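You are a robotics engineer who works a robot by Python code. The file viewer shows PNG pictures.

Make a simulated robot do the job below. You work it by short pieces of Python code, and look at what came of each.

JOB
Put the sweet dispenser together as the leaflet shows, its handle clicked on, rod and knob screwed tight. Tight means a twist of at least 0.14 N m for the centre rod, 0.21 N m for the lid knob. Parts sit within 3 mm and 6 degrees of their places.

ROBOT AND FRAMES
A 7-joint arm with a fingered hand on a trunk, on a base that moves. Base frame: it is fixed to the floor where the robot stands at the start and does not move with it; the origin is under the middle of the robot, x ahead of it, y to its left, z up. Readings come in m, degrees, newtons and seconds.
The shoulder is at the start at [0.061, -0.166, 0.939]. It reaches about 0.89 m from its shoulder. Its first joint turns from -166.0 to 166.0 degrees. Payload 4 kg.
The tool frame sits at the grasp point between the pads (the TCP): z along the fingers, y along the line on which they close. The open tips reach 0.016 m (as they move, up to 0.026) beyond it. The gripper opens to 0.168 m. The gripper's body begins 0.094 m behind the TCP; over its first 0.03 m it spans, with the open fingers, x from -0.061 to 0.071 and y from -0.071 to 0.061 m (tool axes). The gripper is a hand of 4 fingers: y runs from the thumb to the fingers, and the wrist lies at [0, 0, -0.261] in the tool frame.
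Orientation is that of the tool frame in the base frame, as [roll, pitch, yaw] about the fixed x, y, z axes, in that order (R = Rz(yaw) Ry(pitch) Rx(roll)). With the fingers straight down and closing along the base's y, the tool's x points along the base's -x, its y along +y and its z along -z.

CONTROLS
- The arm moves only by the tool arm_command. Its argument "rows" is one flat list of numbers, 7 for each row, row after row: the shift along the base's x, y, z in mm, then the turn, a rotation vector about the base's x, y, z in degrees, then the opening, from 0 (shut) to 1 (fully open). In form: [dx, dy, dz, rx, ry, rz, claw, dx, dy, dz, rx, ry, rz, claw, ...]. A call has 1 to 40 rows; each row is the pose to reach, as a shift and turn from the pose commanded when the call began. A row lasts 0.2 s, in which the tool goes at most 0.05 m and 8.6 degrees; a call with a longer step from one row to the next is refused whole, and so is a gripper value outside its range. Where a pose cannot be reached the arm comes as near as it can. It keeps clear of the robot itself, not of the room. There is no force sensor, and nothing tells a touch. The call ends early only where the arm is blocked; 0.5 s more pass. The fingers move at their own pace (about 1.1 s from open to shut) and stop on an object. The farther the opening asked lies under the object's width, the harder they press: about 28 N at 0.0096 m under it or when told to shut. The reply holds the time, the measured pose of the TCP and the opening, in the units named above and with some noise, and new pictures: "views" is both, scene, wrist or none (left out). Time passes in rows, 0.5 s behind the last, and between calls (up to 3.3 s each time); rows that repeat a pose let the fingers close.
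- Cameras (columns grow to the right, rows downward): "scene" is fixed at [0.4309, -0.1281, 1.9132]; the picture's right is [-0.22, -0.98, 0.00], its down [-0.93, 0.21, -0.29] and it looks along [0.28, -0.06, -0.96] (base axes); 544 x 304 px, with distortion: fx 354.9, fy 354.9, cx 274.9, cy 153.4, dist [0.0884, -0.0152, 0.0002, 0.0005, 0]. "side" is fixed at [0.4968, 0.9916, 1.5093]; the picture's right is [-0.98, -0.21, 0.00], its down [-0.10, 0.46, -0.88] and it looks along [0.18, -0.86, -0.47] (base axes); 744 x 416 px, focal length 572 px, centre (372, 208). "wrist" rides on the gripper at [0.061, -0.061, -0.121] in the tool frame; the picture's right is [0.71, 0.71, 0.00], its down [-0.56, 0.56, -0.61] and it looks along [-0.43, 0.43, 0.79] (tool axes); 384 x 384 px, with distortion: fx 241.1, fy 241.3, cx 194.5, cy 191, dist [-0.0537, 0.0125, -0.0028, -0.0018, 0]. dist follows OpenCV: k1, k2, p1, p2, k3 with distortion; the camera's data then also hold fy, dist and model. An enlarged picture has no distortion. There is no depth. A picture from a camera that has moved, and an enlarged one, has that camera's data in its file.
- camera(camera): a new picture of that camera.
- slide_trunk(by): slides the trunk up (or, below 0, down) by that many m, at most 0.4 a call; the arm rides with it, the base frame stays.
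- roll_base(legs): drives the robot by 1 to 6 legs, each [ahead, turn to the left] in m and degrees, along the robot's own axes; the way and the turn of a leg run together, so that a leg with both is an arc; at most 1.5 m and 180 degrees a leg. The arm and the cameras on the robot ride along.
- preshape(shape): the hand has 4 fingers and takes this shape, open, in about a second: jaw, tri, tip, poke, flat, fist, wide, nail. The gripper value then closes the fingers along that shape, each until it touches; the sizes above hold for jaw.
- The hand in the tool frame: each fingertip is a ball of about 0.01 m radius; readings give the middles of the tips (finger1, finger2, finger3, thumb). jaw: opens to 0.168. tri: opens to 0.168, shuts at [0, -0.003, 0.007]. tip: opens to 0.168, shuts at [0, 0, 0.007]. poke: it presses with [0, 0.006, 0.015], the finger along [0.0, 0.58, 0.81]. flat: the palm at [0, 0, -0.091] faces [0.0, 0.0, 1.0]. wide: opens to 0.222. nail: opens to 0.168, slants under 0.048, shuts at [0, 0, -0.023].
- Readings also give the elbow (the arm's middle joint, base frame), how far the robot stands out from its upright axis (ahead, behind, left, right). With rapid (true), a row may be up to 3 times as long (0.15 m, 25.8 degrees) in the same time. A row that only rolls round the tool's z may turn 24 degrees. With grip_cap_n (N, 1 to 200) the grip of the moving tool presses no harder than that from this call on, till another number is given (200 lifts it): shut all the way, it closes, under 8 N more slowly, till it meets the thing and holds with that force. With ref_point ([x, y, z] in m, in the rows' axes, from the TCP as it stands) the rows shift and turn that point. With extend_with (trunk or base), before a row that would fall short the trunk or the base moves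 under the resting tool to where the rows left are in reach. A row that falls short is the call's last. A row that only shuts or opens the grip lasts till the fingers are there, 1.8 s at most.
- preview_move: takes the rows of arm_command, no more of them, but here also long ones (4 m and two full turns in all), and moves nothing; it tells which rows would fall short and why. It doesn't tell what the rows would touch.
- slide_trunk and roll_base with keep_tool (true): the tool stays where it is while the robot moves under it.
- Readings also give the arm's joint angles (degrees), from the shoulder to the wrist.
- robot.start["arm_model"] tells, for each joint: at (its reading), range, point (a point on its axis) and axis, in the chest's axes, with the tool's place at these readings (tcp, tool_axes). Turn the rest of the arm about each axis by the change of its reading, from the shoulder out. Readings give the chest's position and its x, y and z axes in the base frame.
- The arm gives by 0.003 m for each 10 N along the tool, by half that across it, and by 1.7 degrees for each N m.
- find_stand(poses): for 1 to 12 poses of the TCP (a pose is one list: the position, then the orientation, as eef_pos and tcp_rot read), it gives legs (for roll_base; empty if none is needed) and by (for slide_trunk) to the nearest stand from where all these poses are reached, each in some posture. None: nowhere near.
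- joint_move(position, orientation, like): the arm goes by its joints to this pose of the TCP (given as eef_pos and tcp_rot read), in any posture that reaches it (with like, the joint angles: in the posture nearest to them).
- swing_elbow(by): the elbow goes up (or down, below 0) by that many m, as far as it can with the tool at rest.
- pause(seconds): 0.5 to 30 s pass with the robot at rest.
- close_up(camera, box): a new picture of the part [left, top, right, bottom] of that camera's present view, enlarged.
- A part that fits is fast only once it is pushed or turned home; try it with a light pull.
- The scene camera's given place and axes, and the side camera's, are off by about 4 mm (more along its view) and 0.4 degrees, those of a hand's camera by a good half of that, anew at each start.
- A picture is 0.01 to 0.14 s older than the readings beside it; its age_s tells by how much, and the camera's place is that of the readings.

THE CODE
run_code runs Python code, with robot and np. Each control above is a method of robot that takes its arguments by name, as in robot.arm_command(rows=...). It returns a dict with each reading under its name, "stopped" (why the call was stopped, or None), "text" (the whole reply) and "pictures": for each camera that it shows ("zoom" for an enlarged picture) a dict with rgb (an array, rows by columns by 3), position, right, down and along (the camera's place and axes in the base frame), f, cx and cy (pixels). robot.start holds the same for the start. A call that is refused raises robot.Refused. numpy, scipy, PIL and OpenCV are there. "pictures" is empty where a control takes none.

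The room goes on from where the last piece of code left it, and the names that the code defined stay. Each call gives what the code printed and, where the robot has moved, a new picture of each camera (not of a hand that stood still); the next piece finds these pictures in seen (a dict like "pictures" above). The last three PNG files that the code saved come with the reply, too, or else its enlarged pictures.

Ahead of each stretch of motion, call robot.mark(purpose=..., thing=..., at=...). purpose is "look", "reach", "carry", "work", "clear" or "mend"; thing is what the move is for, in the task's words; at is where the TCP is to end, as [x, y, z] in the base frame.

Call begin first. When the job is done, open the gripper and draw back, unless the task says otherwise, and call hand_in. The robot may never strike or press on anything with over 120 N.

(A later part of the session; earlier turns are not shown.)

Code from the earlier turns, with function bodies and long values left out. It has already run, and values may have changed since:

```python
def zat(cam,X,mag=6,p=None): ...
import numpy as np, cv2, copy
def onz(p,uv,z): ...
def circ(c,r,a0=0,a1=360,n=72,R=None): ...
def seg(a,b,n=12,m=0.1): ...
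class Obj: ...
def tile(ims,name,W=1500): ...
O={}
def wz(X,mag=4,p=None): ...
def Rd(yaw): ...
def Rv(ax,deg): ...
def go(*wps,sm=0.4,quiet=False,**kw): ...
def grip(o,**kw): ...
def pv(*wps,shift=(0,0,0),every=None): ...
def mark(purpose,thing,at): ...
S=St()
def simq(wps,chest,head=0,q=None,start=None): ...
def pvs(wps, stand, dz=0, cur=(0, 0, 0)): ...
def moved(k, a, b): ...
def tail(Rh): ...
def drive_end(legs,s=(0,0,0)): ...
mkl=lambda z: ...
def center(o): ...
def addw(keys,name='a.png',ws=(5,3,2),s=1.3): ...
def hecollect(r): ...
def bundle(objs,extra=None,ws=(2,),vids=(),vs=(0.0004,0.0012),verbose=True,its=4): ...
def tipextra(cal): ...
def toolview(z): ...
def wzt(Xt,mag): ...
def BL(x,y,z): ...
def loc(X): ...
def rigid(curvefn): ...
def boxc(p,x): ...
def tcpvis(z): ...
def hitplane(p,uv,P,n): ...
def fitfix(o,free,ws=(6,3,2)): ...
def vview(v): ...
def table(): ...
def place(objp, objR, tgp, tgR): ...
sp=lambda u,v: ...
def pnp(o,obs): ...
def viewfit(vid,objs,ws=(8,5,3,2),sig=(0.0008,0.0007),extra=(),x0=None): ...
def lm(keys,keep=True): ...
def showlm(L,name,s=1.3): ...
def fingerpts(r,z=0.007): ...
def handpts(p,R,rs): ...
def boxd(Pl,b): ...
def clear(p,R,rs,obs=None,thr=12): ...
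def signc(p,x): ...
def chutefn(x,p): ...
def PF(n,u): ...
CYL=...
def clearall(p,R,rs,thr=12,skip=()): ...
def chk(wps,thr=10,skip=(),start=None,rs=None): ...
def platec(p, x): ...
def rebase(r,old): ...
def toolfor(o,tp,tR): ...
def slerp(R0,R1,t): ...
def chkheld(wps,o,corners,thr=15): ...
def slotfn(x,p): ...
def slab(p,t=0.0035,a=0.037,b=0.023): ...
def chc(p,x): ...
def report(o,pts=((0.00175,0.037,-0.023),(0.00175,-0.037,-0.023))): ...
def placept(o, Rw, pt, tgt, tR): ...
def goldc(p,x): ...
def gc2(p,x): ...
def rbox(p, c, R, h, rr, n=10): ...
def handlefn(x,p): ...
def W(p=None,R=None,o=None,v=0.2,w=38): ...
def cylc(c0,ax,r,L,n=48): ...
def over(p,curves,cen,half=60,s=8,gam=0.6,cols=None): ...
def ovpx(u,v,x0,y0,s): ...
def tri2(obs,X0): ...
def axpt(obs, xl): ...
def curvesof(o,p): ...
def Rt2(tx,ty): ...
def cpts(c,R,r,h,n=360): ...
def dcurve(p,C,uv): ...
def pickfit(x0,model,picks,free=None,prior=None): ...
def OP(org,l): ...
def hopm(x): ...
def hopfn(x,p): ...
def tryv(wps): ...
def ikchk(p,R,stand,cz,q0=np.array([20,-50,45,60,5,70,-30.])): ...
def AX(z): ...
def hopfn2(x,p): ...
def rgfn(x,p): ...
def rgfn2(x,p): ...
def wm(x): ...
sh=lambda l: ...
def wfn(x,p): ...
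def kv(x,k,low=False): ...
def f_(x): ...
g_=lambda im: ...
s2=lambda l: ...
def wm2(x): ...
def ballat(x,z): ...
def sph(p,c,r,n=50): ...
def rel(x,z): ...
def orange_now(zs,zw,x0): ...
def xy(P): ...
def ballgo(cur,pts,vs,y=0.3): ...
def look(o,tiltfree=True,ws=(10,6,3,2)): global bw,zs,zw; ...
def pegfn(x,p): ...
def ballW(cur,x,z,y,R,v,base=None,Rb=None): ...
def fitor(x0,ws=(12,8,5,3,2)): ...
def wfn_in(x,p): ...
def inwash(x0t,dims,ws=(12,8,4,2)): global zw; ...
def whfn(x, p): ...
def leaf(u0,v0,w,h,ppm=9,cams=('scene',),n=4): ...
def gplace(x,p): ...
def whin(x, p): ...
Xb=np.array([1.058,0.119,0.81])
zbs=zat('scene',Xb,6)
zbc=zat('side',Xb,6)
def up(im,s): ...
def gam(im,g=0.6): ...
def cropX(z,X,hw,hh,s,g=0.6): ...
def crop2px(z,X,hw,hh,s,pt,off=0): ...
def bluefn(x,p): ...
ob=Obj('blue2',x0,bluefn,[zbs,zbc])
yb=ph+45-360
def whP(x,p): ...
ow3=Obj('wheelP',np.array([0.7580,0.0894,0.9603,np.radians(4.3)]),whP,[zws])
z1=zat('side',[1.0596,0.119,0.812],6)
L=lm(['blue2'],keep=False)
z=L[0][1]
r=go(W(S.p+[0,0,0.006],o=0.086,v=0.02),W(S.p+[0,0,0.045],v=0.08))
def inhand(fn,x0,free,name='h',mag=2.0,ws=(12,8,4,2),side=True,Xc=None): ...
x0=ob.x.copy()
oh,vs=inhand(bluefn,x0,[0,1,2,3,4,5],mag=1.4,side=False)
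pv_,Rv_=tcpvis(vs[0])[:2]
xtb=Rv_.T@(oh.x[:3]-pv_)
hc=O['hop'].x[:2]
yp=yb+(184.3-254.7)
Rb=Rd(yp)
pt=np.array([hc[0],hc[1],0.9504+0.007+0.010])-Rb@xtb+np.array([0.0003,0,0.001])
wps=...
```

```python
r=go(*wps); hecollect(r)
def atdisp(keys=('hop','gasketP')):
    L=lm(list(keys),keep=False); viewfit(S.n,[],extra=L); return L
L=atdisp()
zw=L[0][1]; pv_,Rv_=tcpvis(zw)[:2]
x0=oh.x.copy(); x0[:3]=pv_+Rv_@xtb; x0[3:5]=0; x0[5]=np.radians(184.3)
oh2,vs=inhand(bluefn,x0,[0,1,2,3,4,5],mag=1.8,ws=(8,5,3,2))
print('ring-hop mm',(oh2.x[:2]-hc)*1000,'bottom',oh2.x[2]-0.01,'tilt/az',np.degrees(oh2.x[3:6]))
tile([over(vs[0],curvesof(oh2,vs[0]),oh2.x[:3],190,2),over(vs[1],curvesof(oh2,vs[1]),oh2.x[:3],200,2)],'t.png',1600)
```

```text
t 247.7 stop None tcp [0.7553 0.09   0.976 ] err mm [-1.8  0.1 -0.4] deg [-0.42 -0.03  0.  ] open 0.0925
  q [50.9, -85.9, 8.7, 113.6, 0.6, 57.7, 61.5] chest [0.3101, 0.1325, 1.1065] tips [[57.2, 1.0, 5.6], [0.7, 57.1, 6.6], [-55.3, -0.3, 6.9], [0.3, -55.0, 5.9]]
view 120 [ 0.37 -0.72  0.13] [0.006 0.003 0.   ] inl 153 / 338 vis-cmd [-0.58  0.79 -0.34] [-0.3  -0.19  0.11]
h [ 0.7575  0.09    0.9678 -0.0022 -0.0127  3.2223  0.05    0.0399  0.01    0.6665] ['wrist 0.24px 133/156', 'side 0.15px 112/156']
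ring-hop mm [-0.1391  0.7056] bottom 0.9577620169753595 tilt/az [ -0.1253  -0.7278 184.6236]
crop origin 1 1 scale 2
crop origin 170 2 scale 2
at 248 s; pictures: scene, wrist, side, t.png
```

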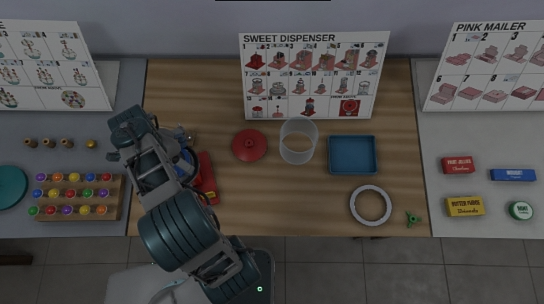

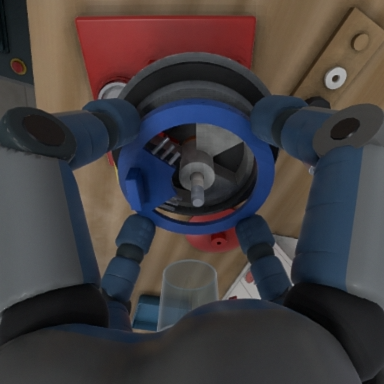

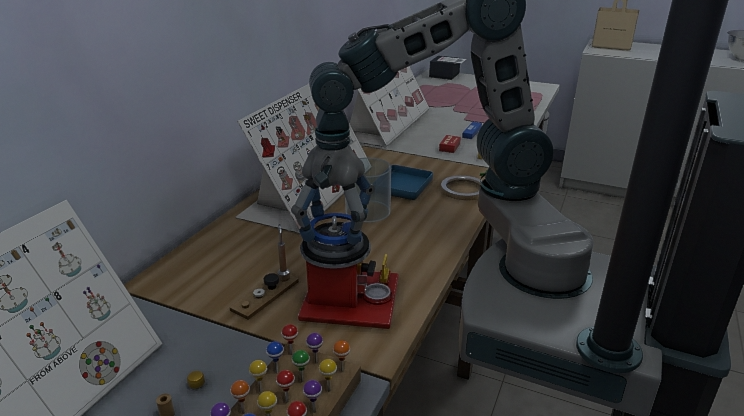

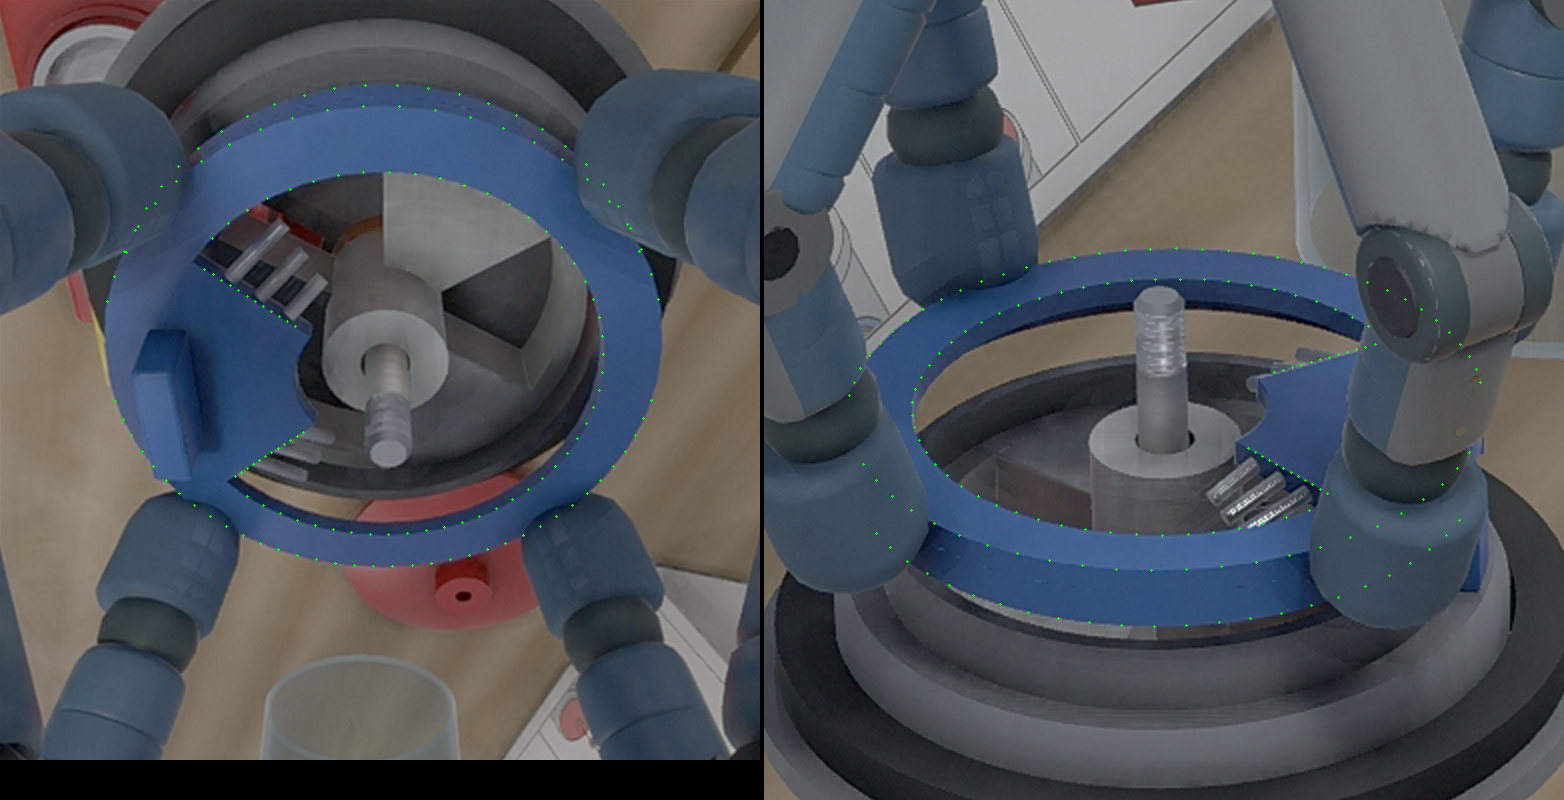

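```python
Rb2=Rv([0,1,0],0.5)@Rv([0,0,1],-0.2)@S.R
p0=S.p.copy()
pa=p0+np.array([0.0002,-0.0006,-0.004])
pb=pa+np.array([0,0,-0.0094])
r=go(W(pa,Rb2,v=0.02),W(pb,v=0.015)); hecollect(r)
L=atdisp()
zw=L[0][1]; pv_,Rv_=tcpvis(zw)[:2]
x0=oh2.x.copy(); x0[:3]=pv_+Rv_@xtb; x0[3:5]=0; x0[5]=np.radians(184.3)
oh3,vs=inhand(bluefn,x0,[0,1,2,3,4,5],mag=1.8,ws=(8,5,3,2))
print('ring-hop mm',(oh3.x[:2]-hc)*1000,'top',oh3.x[2],'tilt/az',np.degrees(oh3.x[3:6]),'tool',Rv_.T@(oh3.x[:3]-pv_)*1000)
tile([over(vs[0],curvesof(oh3,vs[0]),oh3.x[:3],190,2),over(vs[1],curvesof(oh3,vs[1]),oh3.x[:3],200,2)],'t.png',1600)
```

```text
t 249.2 stop None tcp [0.7538 0.0903 0.9619] err mm [-3.5  1.  -1.1] deg [-0.17 -0.09 -0.2 ] open 0.0925
  q [50.9, -85.4, 10.3, 114.4, 0.1, 55.7, 61.9] chest [0.3101, 0.1326, 1.1065] tips [[57.2, 1.0, 5.6], [0.7, 57.1, 6.6], [-55.0, 0.4, 6.0], [0.3, -55.0, 5.9]]
view 121 [ 0.09 -0.86 -0.82] [ 0.007  0.001 -0.   ] inl 63 / 338 vis-cmd [-0.56 -0.2  -0.15] [-0.17 -0.05 -0.1 ]
h [ 0.7577  0.0882  0.9542 -0.0032 -0.0031  3.2157  0.05    0.0399  0.01    0.6665] ['wrist 0.33px 120/156', 'side 0.26px 116/156']
ring-hop mm [ 0.1226 -1.0276] top 0.9542158396422789 tilt/az [ -0.1832  -0.1751 184.2437] tool [0.1138 1.3359 8.6069]
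crop origin 2 1 scale 2
crop origin 170 3 scale 2
at 249 s; pictures: scene, wrist, side, t.png
```

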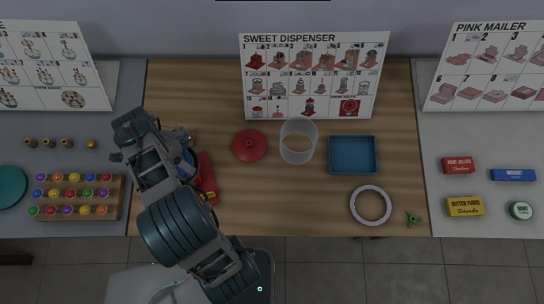

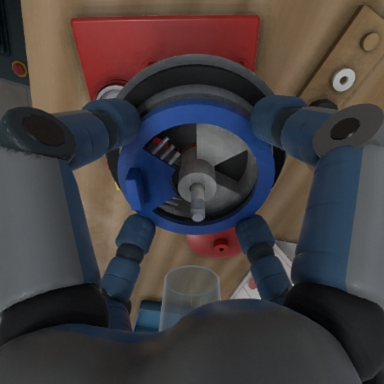

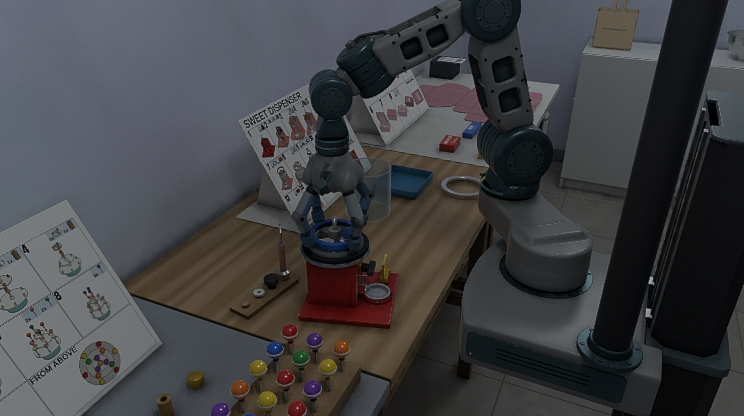

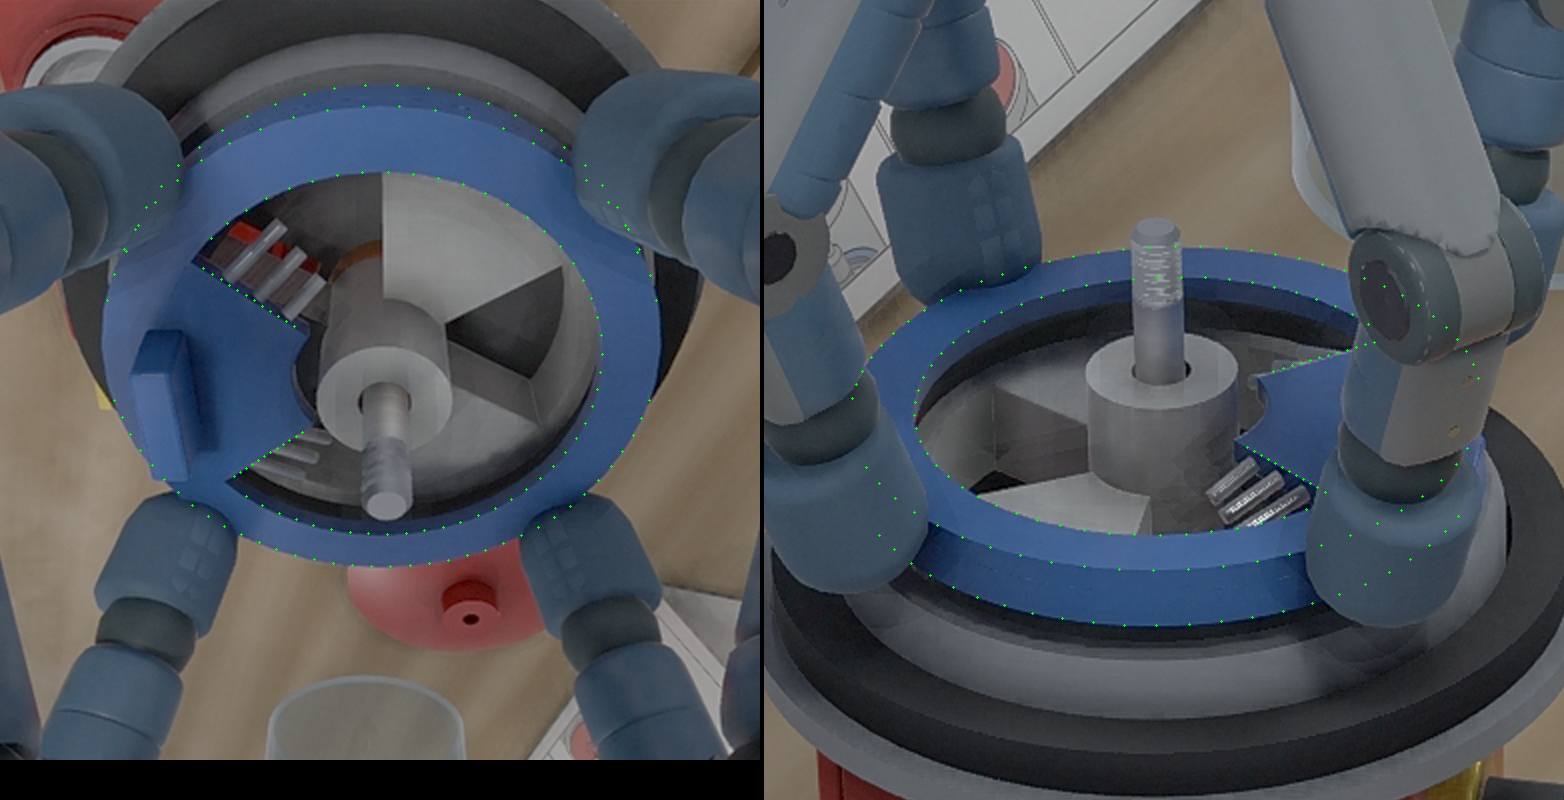

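```python
Xg=np.array([0.474,-0.574,0.808])
zgs=zat('scene',Xg,6); zgc=zat('side',Xg,6)
tile([cropX(zgs,Xg,75,75,6),cropX(zgc,Xg,75,75,6)],'t.png',1900)
print(O['green'].x)
zl=zat('scene',[0.955,-0.33,0.90],6)
tile([gam(up(zl['rgb'],3),0.8)],'t2.png',1700)
```

```text
[ 0.4738 -0.5738  0.8126  0.011   0.0046]
at 249 s; pictures: t.png, t2.png
```

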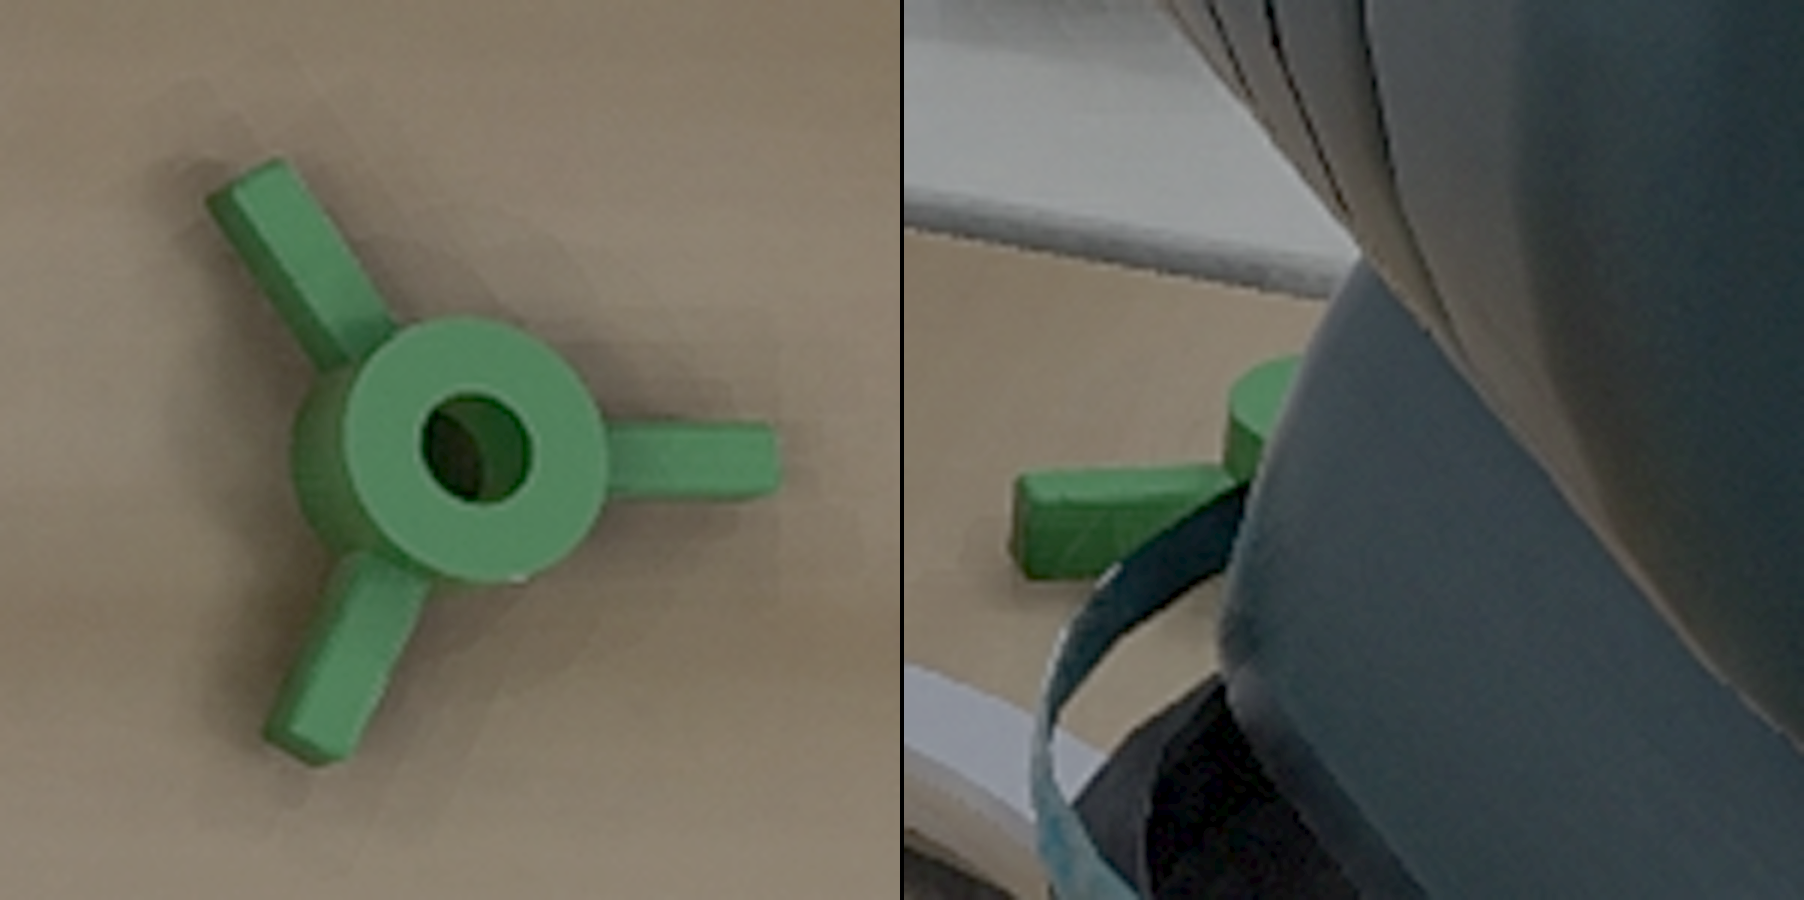

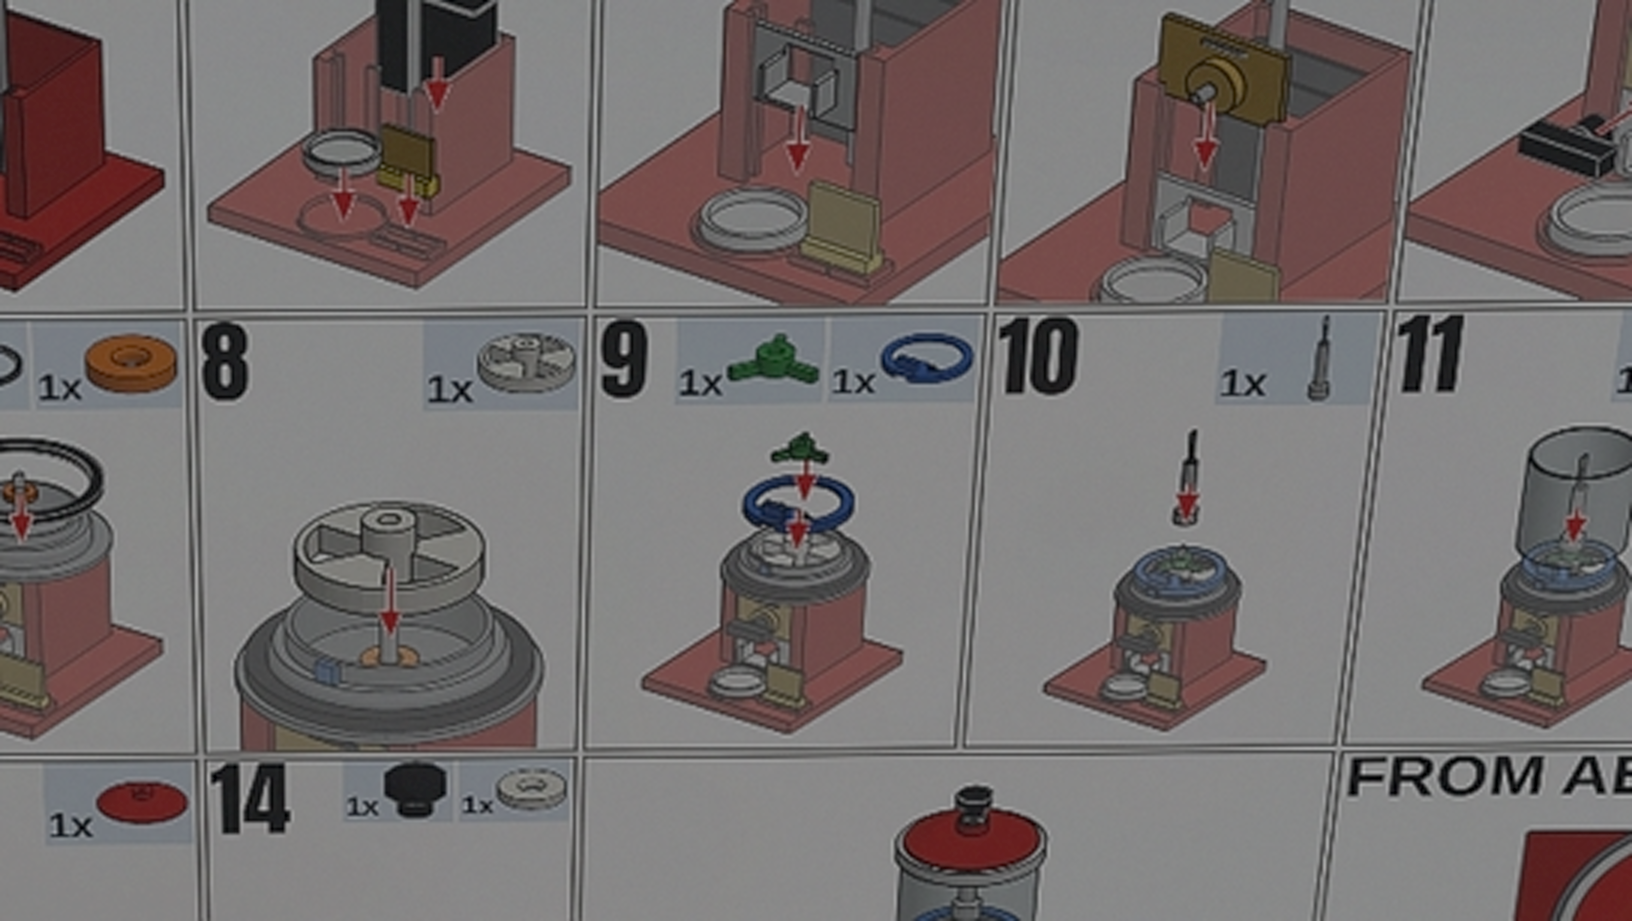

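```python
def grfn(x,p):
    c=np.array(x[:3]); R=Rt2(x[3],x[4]); a=x[5]; ez=R[:,2]; dz,hw,ra=x[6],x[7],x[8]
    dv=R.T@(np.array(p['position'])-c); az=np.degrees(np.arctan2(dv[1],dv[0]))
    L=[circ(c,0.011,az+90,az+270,20,R=R),circ(c,0.011,az-80,az+80,14,R=R),circ(c,0.0046,n=16,R=R)]
    for k in range(3):
        b=a+k*2*np.pi/3; u=R@np.array([np.cos(b),np.sin(b),0]); n=np.cross(ez,u); t=c-ez*dz
        for s in (-1,1):
            facing=(np.array(p['position'])-(t+u*0.02+s*n*hw))@(s*n)>0
            off=-ez*(0.014-dz) if facing else 0*ez
            L.append(seg(t+u*0.017+s*n*hw+off,t+u*ra+s*n*hw+off,n=8))
        facing=(np.array(p['position'])-(t+u*ra))@u>0
        off=-ez*(0.014-dz) if facing else 0*ez
        L.append(seg(t+u*ra-n*hw+off,t+u*ra+n*hw+off,n=4,m=0.25))
    return L
x0=np.array([0.4738,-0.5738,0.8130,0,0,np.radians(17),0.006,0.003,0.0275])
og=Obj('green2',x0,grfn,[zgs])
fitfix(og,[0,1,5,6,7,8],ws=(5,3,2)); print(np.degrees(og.x[5]))
tile([over(zgs,curvesof(og,zgs),og.x[:3],75,6)],'t.png',1000)
# tab of the blue ring
tabp={'t1':((1430,238),(622,296)),'t2':((1582,290),(606,441)),'t3':((1618,263),(657,443))}
for k,(b,a) in tabp.items():
    X=tri2([(zbs,np.array([167+a[0]/4,67+a[1]/4])),(zbc,np.array([197+(b[0]-804)/3,30+b[1]/3]))],Xb)[0]
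    d=X-ob.x[:3]; print(k,(Rv([0,0,1],-254.9)@d*1000).round(1))
```

```text
green2 [ 0.4739 -0.5736  0.813   0.      0.      0.3079  0.0054  0.0027  0.0277] ['scene 0.13px 104/110']
17.638747905307337
crop origin 188 95 scale 6
t1 [34.1 11.  14. ]
t2 [ 34.7 -11.4  13.3]
t3 [ 41.6 -10.8  12.7]
at 249 s; pictures: t.png
```

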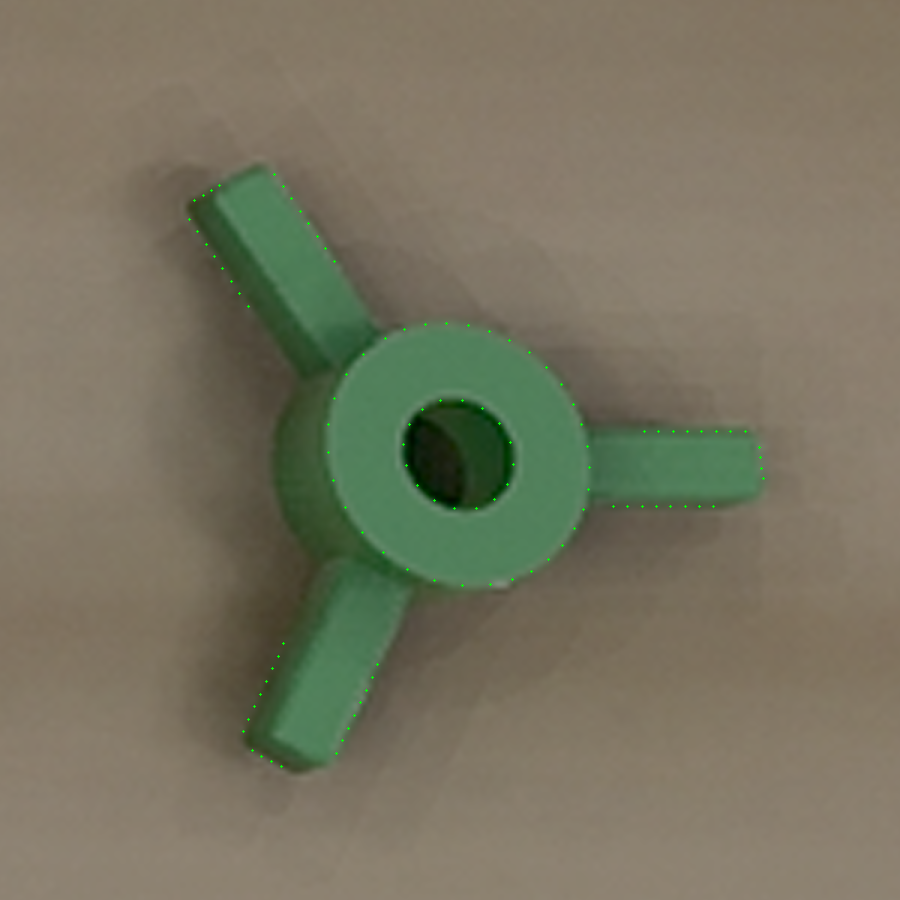

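```python
yg=17.6-90
gc=og.x[:3].copy()
mark('clear','blue brush ring',[0.757,0.089,1.015])
r=robot.preshape(shape='tri'); S.o=0.168
print(r['stopped'], r['text'][:900])
p0=S.p.copy()
wps=[W([p0[0],p0[1],1.012],o=0.16,v=0.15),W([0.70,-0.04,1.03],Rd(-120),o=0.13,v=0.24),W([0.50,-0.51,0.95],Rd(yg),o=0.07,v=0.24),W([gc[0],gc[1],0.90],o=0.062,v=0.18),W([gc[0],gc[1],0.845],v=0.12)]
print(pv(*wps))
chk(wps,thr=15,rs=[0.094]*4)
```

```text
None clock: 250.1
eef_pos: [0.7537, 0.0903, 0.9621]
tcp_rot: [-179.8, 0.4, 49.1]
opening: 0.1669
shape: tri
fingertips: [[0.0892, 0.0003, 0.0081], [-0.0003, 0.0878, 0.0084], [-0.0923, -0.001, 0.0076], [-0.0004, -0.0926, 0.0071]]
joint angles: [50.9, -85.4, 10.3, 114.4, 0.1, 55.7, 61.9]
elbow: [0.5172, -0.0013, 1.3565]
trunk travel left (down, up): [-0.588, 0.002]
robot x, y, heading: [0.3121, 0.1336, -13.2]
stands out: [0.535, 0.255, 0.267, 0.267]
chest position: [0.31, 0.1326, 1.1065]
chest axes: [[0.9728, -0.2318, 0.0], [0.2318, 0.9728, 0.0], [0.0, 0.0, 1.0]]
every row is in reach
clearance {} rows 23
at 250 s; pictures: scene, wrist, side
```

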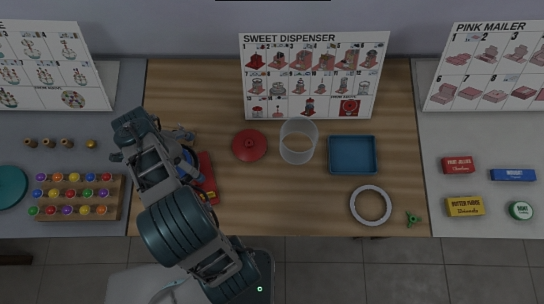

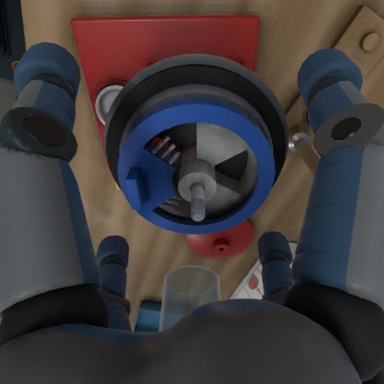

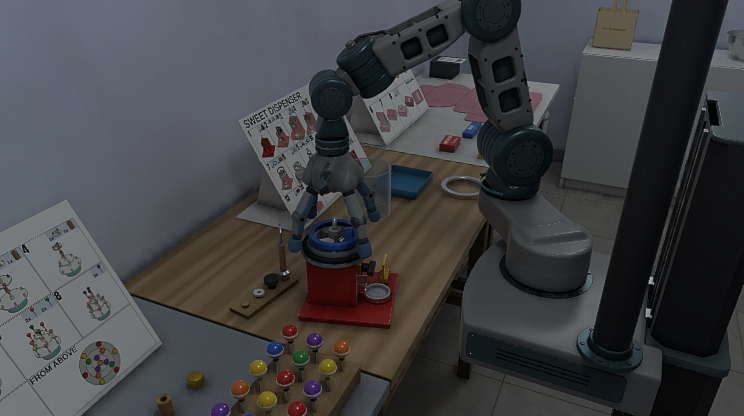

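```python
zs_=zat('side',[0.7584,0.0891,0.95],6)
obp=Obj('blueP',oh3.x.copy(),bluefn,[zs_]); obp.x[1]=0.0893; obp.x[3:5]=0
fitfix(obp,[0,2,3,4,5],ws=(6,3,2)); print(np.degrees(obp.x[3:6]))
im1=over(zs_,curvesof(obp,zs_),obp.x[:3],200,2)
mark('reach','green stirrer',[gc[0],gc[1],0.8205])
r=go(*wps); hecollect(r)
O['green2']=og
z=wz(gc,3.5)
tile([im1,over(z,curvesof(og,z),og.x[:3],190,2)],'t.png',1600)
```

```text
blueP [ 0.7576  0.0893  0.9544 -0.001   0.0007  3.2135  0.05    0.0399  0.01    0.6665] ['side 0.16px 135/156']
[ -0.0566   0.0397 184.1228]
crop origin 172 -8 scale 2
t 255.2 stop None tcp [ 0.4718 -0.5734  0.8452] err mm [-2.1  0.2  0.2] deg [ 0.1   0.03 -0.3 ] open 0.0634
  q [82.1, -18.2, 69.0, 40.2, 0.1, 70.9, -94.7] chest [0.3101, 0.1324, 1.1063] tips [[40.1, -0.3, 7.1], [-0.7, 40.6, 6.6], [-39.7, 0.0, 5.5], [0.6, -40.8, 5.5]]
crop origin 2 3 scale 2
at 255 s; pictures: scene, wrist, side, t.png
```

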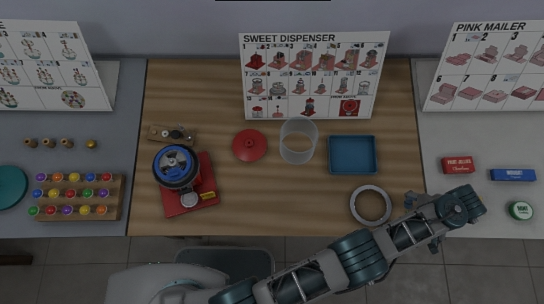

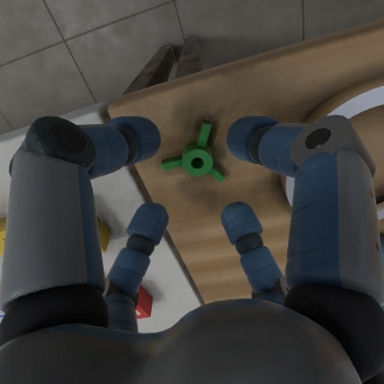

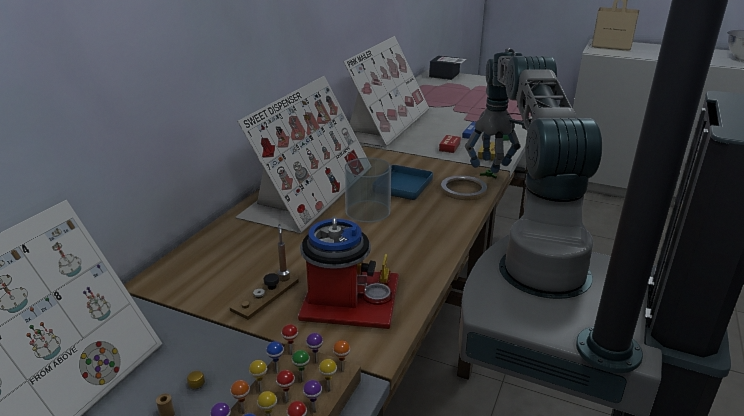

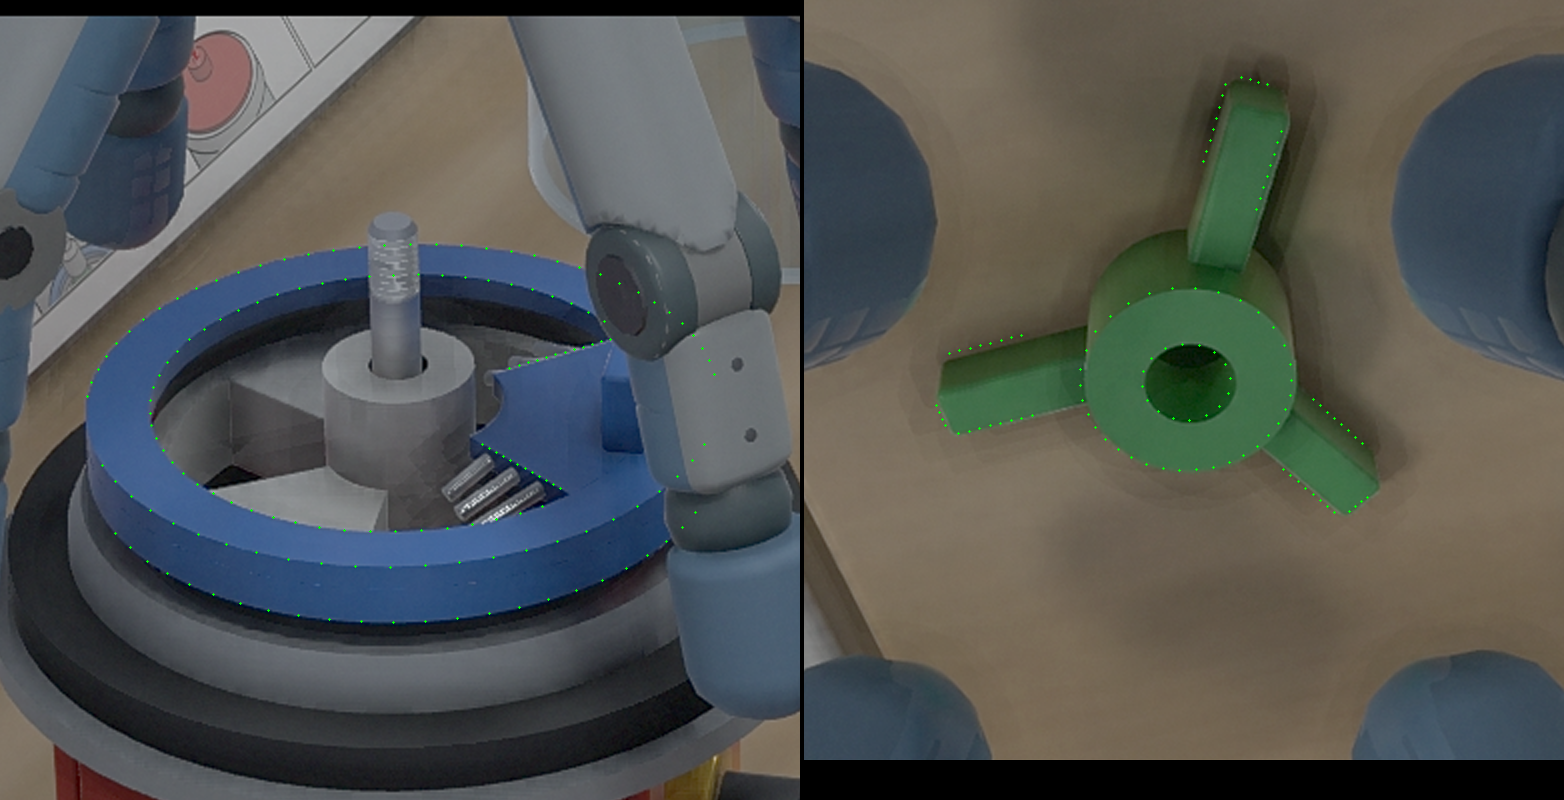

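```python
O['blueP']=obp
og2=Obj('green2',og.x.copy(),grfn,[zgs]); O['green2']=og2
viewfit(S.n,[],extra=[(og2,z)])
zgw=z
pv_,Rv_=tcpvis(z)[:2]; print(pv_-S.p)
yg2=47.6-90
ua=np.array([np.cos(np.radians(137.6)),np.sin(np.radians(137.6)),0])
pg=np.array([gc[0],gc[1],0.8192])+0.0018*ua-(pv_-S.p)
print(pg)
for k,uv in {'yellowA':(447,216),'yellowB':(447,197),'trayA':(376,175),'trayB':(329,175)}.items():
    print(k,onz(seen['scene'],np.array(uv,float),0.82))
```

```text
view 122 [-0.46 -0.1  -0.07] [ 0.    -0.003 -0.001] inl 75 / 110 vis-cmd [-1.48 -1.6  -0.01] [ 0.03  0.06 -0.16]
[-0.0015 -0.0016 -0.    ]
[ 0.4741 -0.5708  0.8192]
Traceback (most recent call last):
  File "code212", line 11, in <module>
    print(k,onz(seen['scene'],np.array(uv,float),0.82))
            ~~~^^^^^^^^^^^^^^^^^^^^^^^^^^^^^^^^^^^^^^^
KeyError: 'cam'
at 255 s; pictures: none, as the robot has not moved
```

```python
Xy=np.array([0.49,-0.72,0.81])
za=zat('scene',Xy,5); zb_=zat('side',Xy,6); zc_=wz(Xy,2)
tile([gam(up(za['rgb'],2)),gam(up(zc_['rgb'],2))],'t.png',1900)
tile([gam(up(zb_['rgb'],2))],'t2.png',1500)
```

```text
at 255 s; pictures: t.png, t2.png
```

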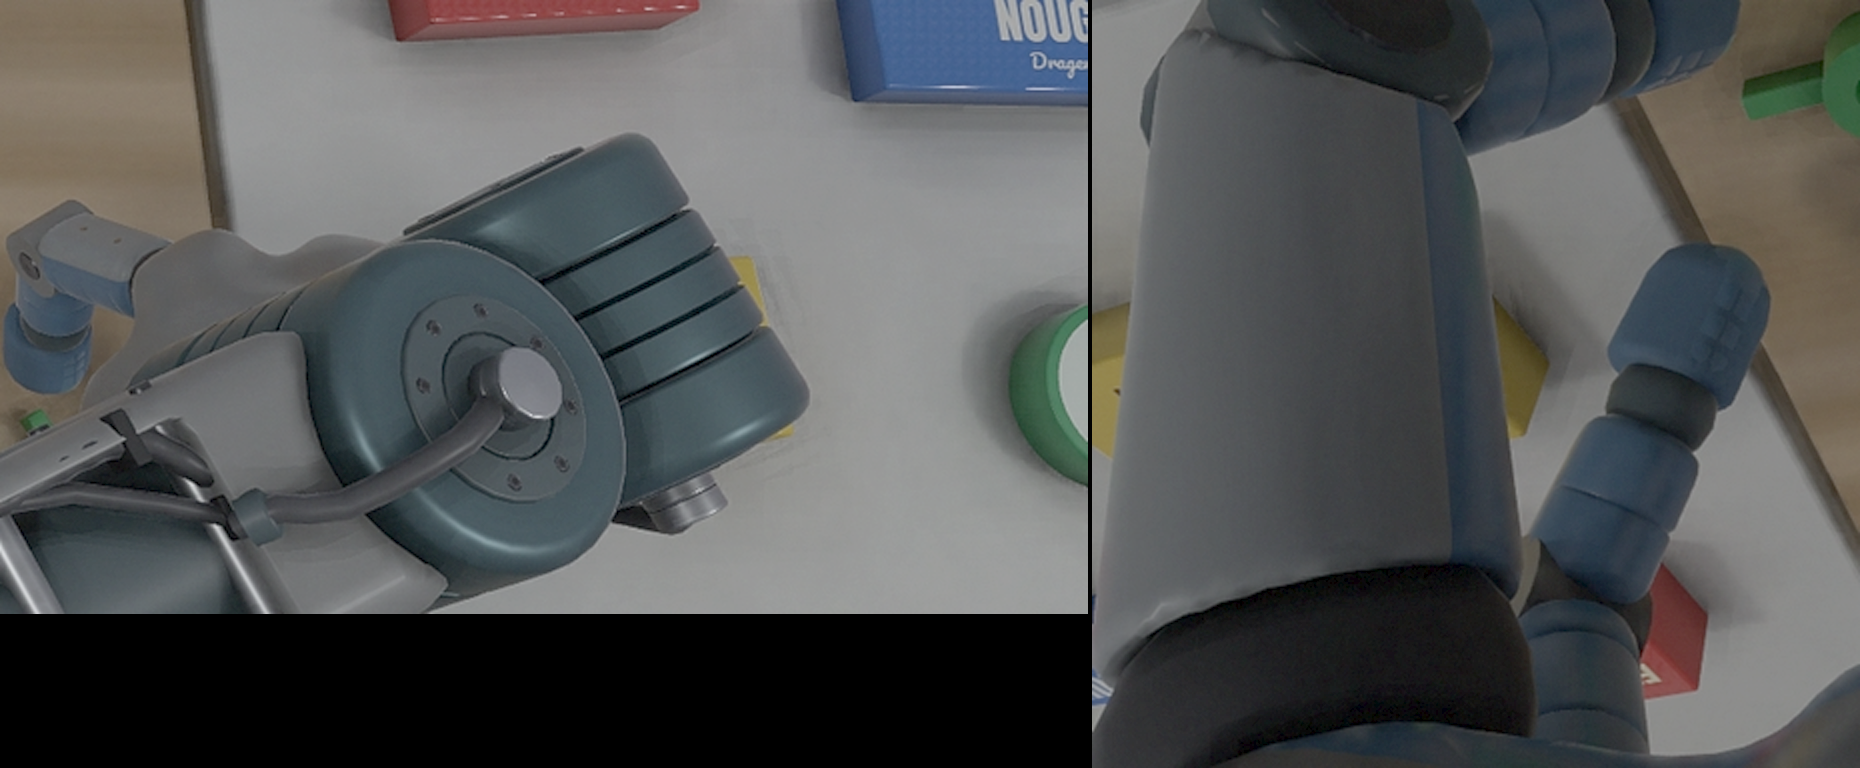

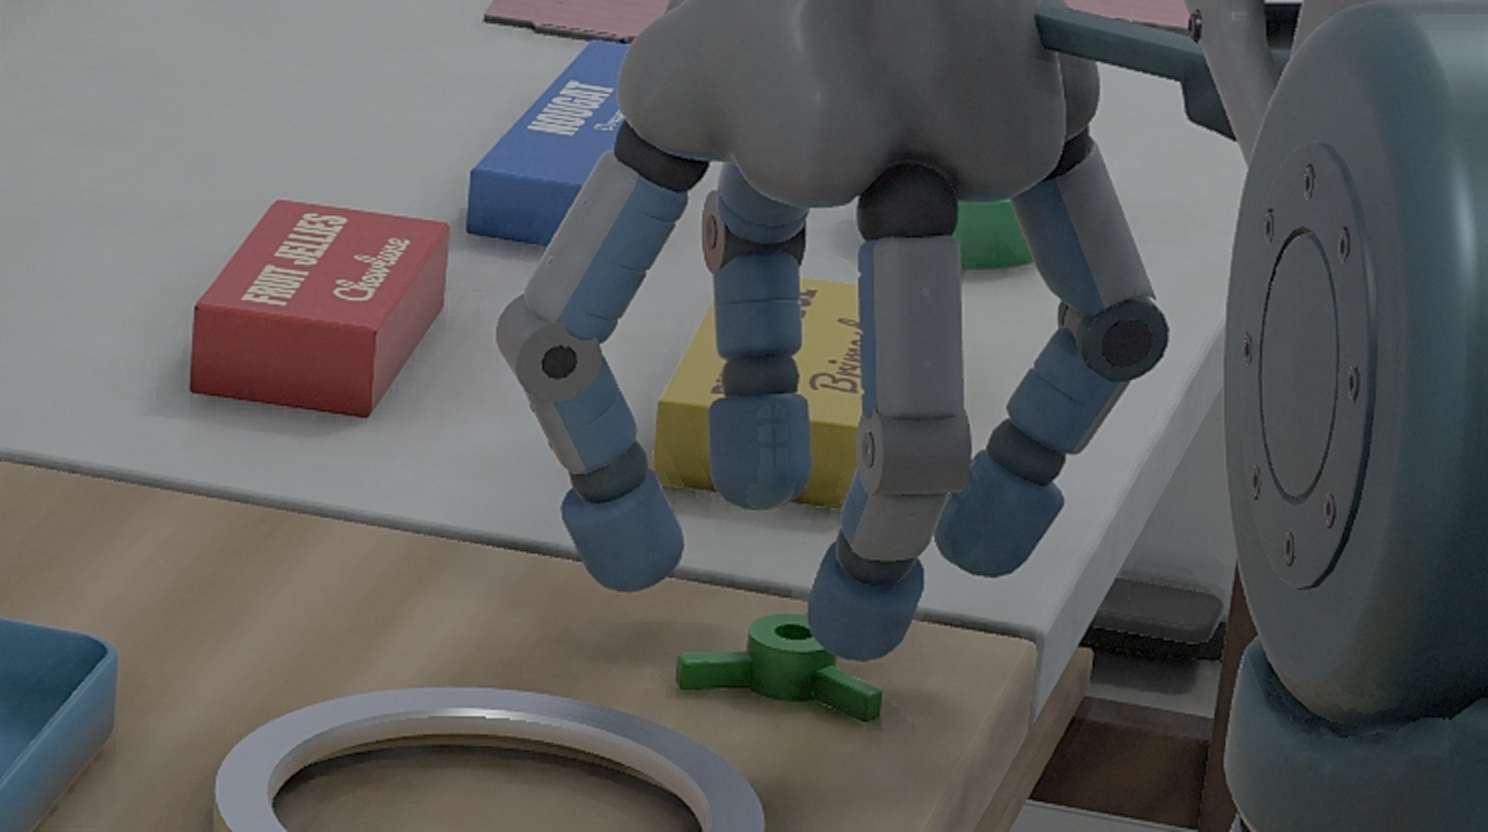

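```python
print(tri2([(zb_,np.array([657,402])/2),(zc_,np.array([1527-1092,435])/2)],Xy))
og2=Obj('green2',og.x.copy(),grfn,[zgs,zb_]); fitfix(og2,[0,1,2,5,6],ws=(5,3,2))
r=robot.preshape(shape='tip'); S.o=0.168
print(r['stopped'], r['fingertips'])
mark('reach','green stirrer',list(pg))
wps=[W([pg[0],pg[1],0.838],Rd(yg2),o=0.066,v=0.05,w=36),W(pg,o=0.058,v=0.04)]
r=go(*wps,grip_cap_n=20); hecollect(r)
z=wz(gc,2.5); zs_=zat('side',gc,6)
tile([over(z,curvesof(og,z),og.x[:3],190,2),cropX(zs_,gc,130,100,4)],'t.png',1900)
```

```text
(array([ 0.5133, -0.6894,  0.8227]), array([-0.3229, -0.6752,  0.0283, -0.6656]))
green2 [ 0.4739 -0.5738  0.8126  0.      0.      0.3056  0.006   0.0027  0.0277] ['scene 0.17px 102/110', 'side 0.35px 60/110']
None [[0.1167, 0.0008, -0.0073], [-0.0004, 0.092, 0.0065], [-0.1155, 0.0003, -0.0055], [0.0002, -0.0912, 0.0069]]
t 258.4 stop None tcp [ 0.4717 -0.5709  0.8185] err mm [-2.4 -0.1 -0.7] deg [ 0.21  0.08 -0.2 ] open 0.059
  q [83.7, -20.4, 71.6, 40.5, 0.0, 68.1, -124.1] chest [0.31, 0.1324, 1.1063] tips [[123.3, 0.1, -12.6], [-0.1, 40.6, 6.9], [-124.6, -0.1, -12.6], [0.0, -37.8, 6.9]]
crop origin 2 2 scale 2
at 258 s; pictures: scene, wrist, side, t.png
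```

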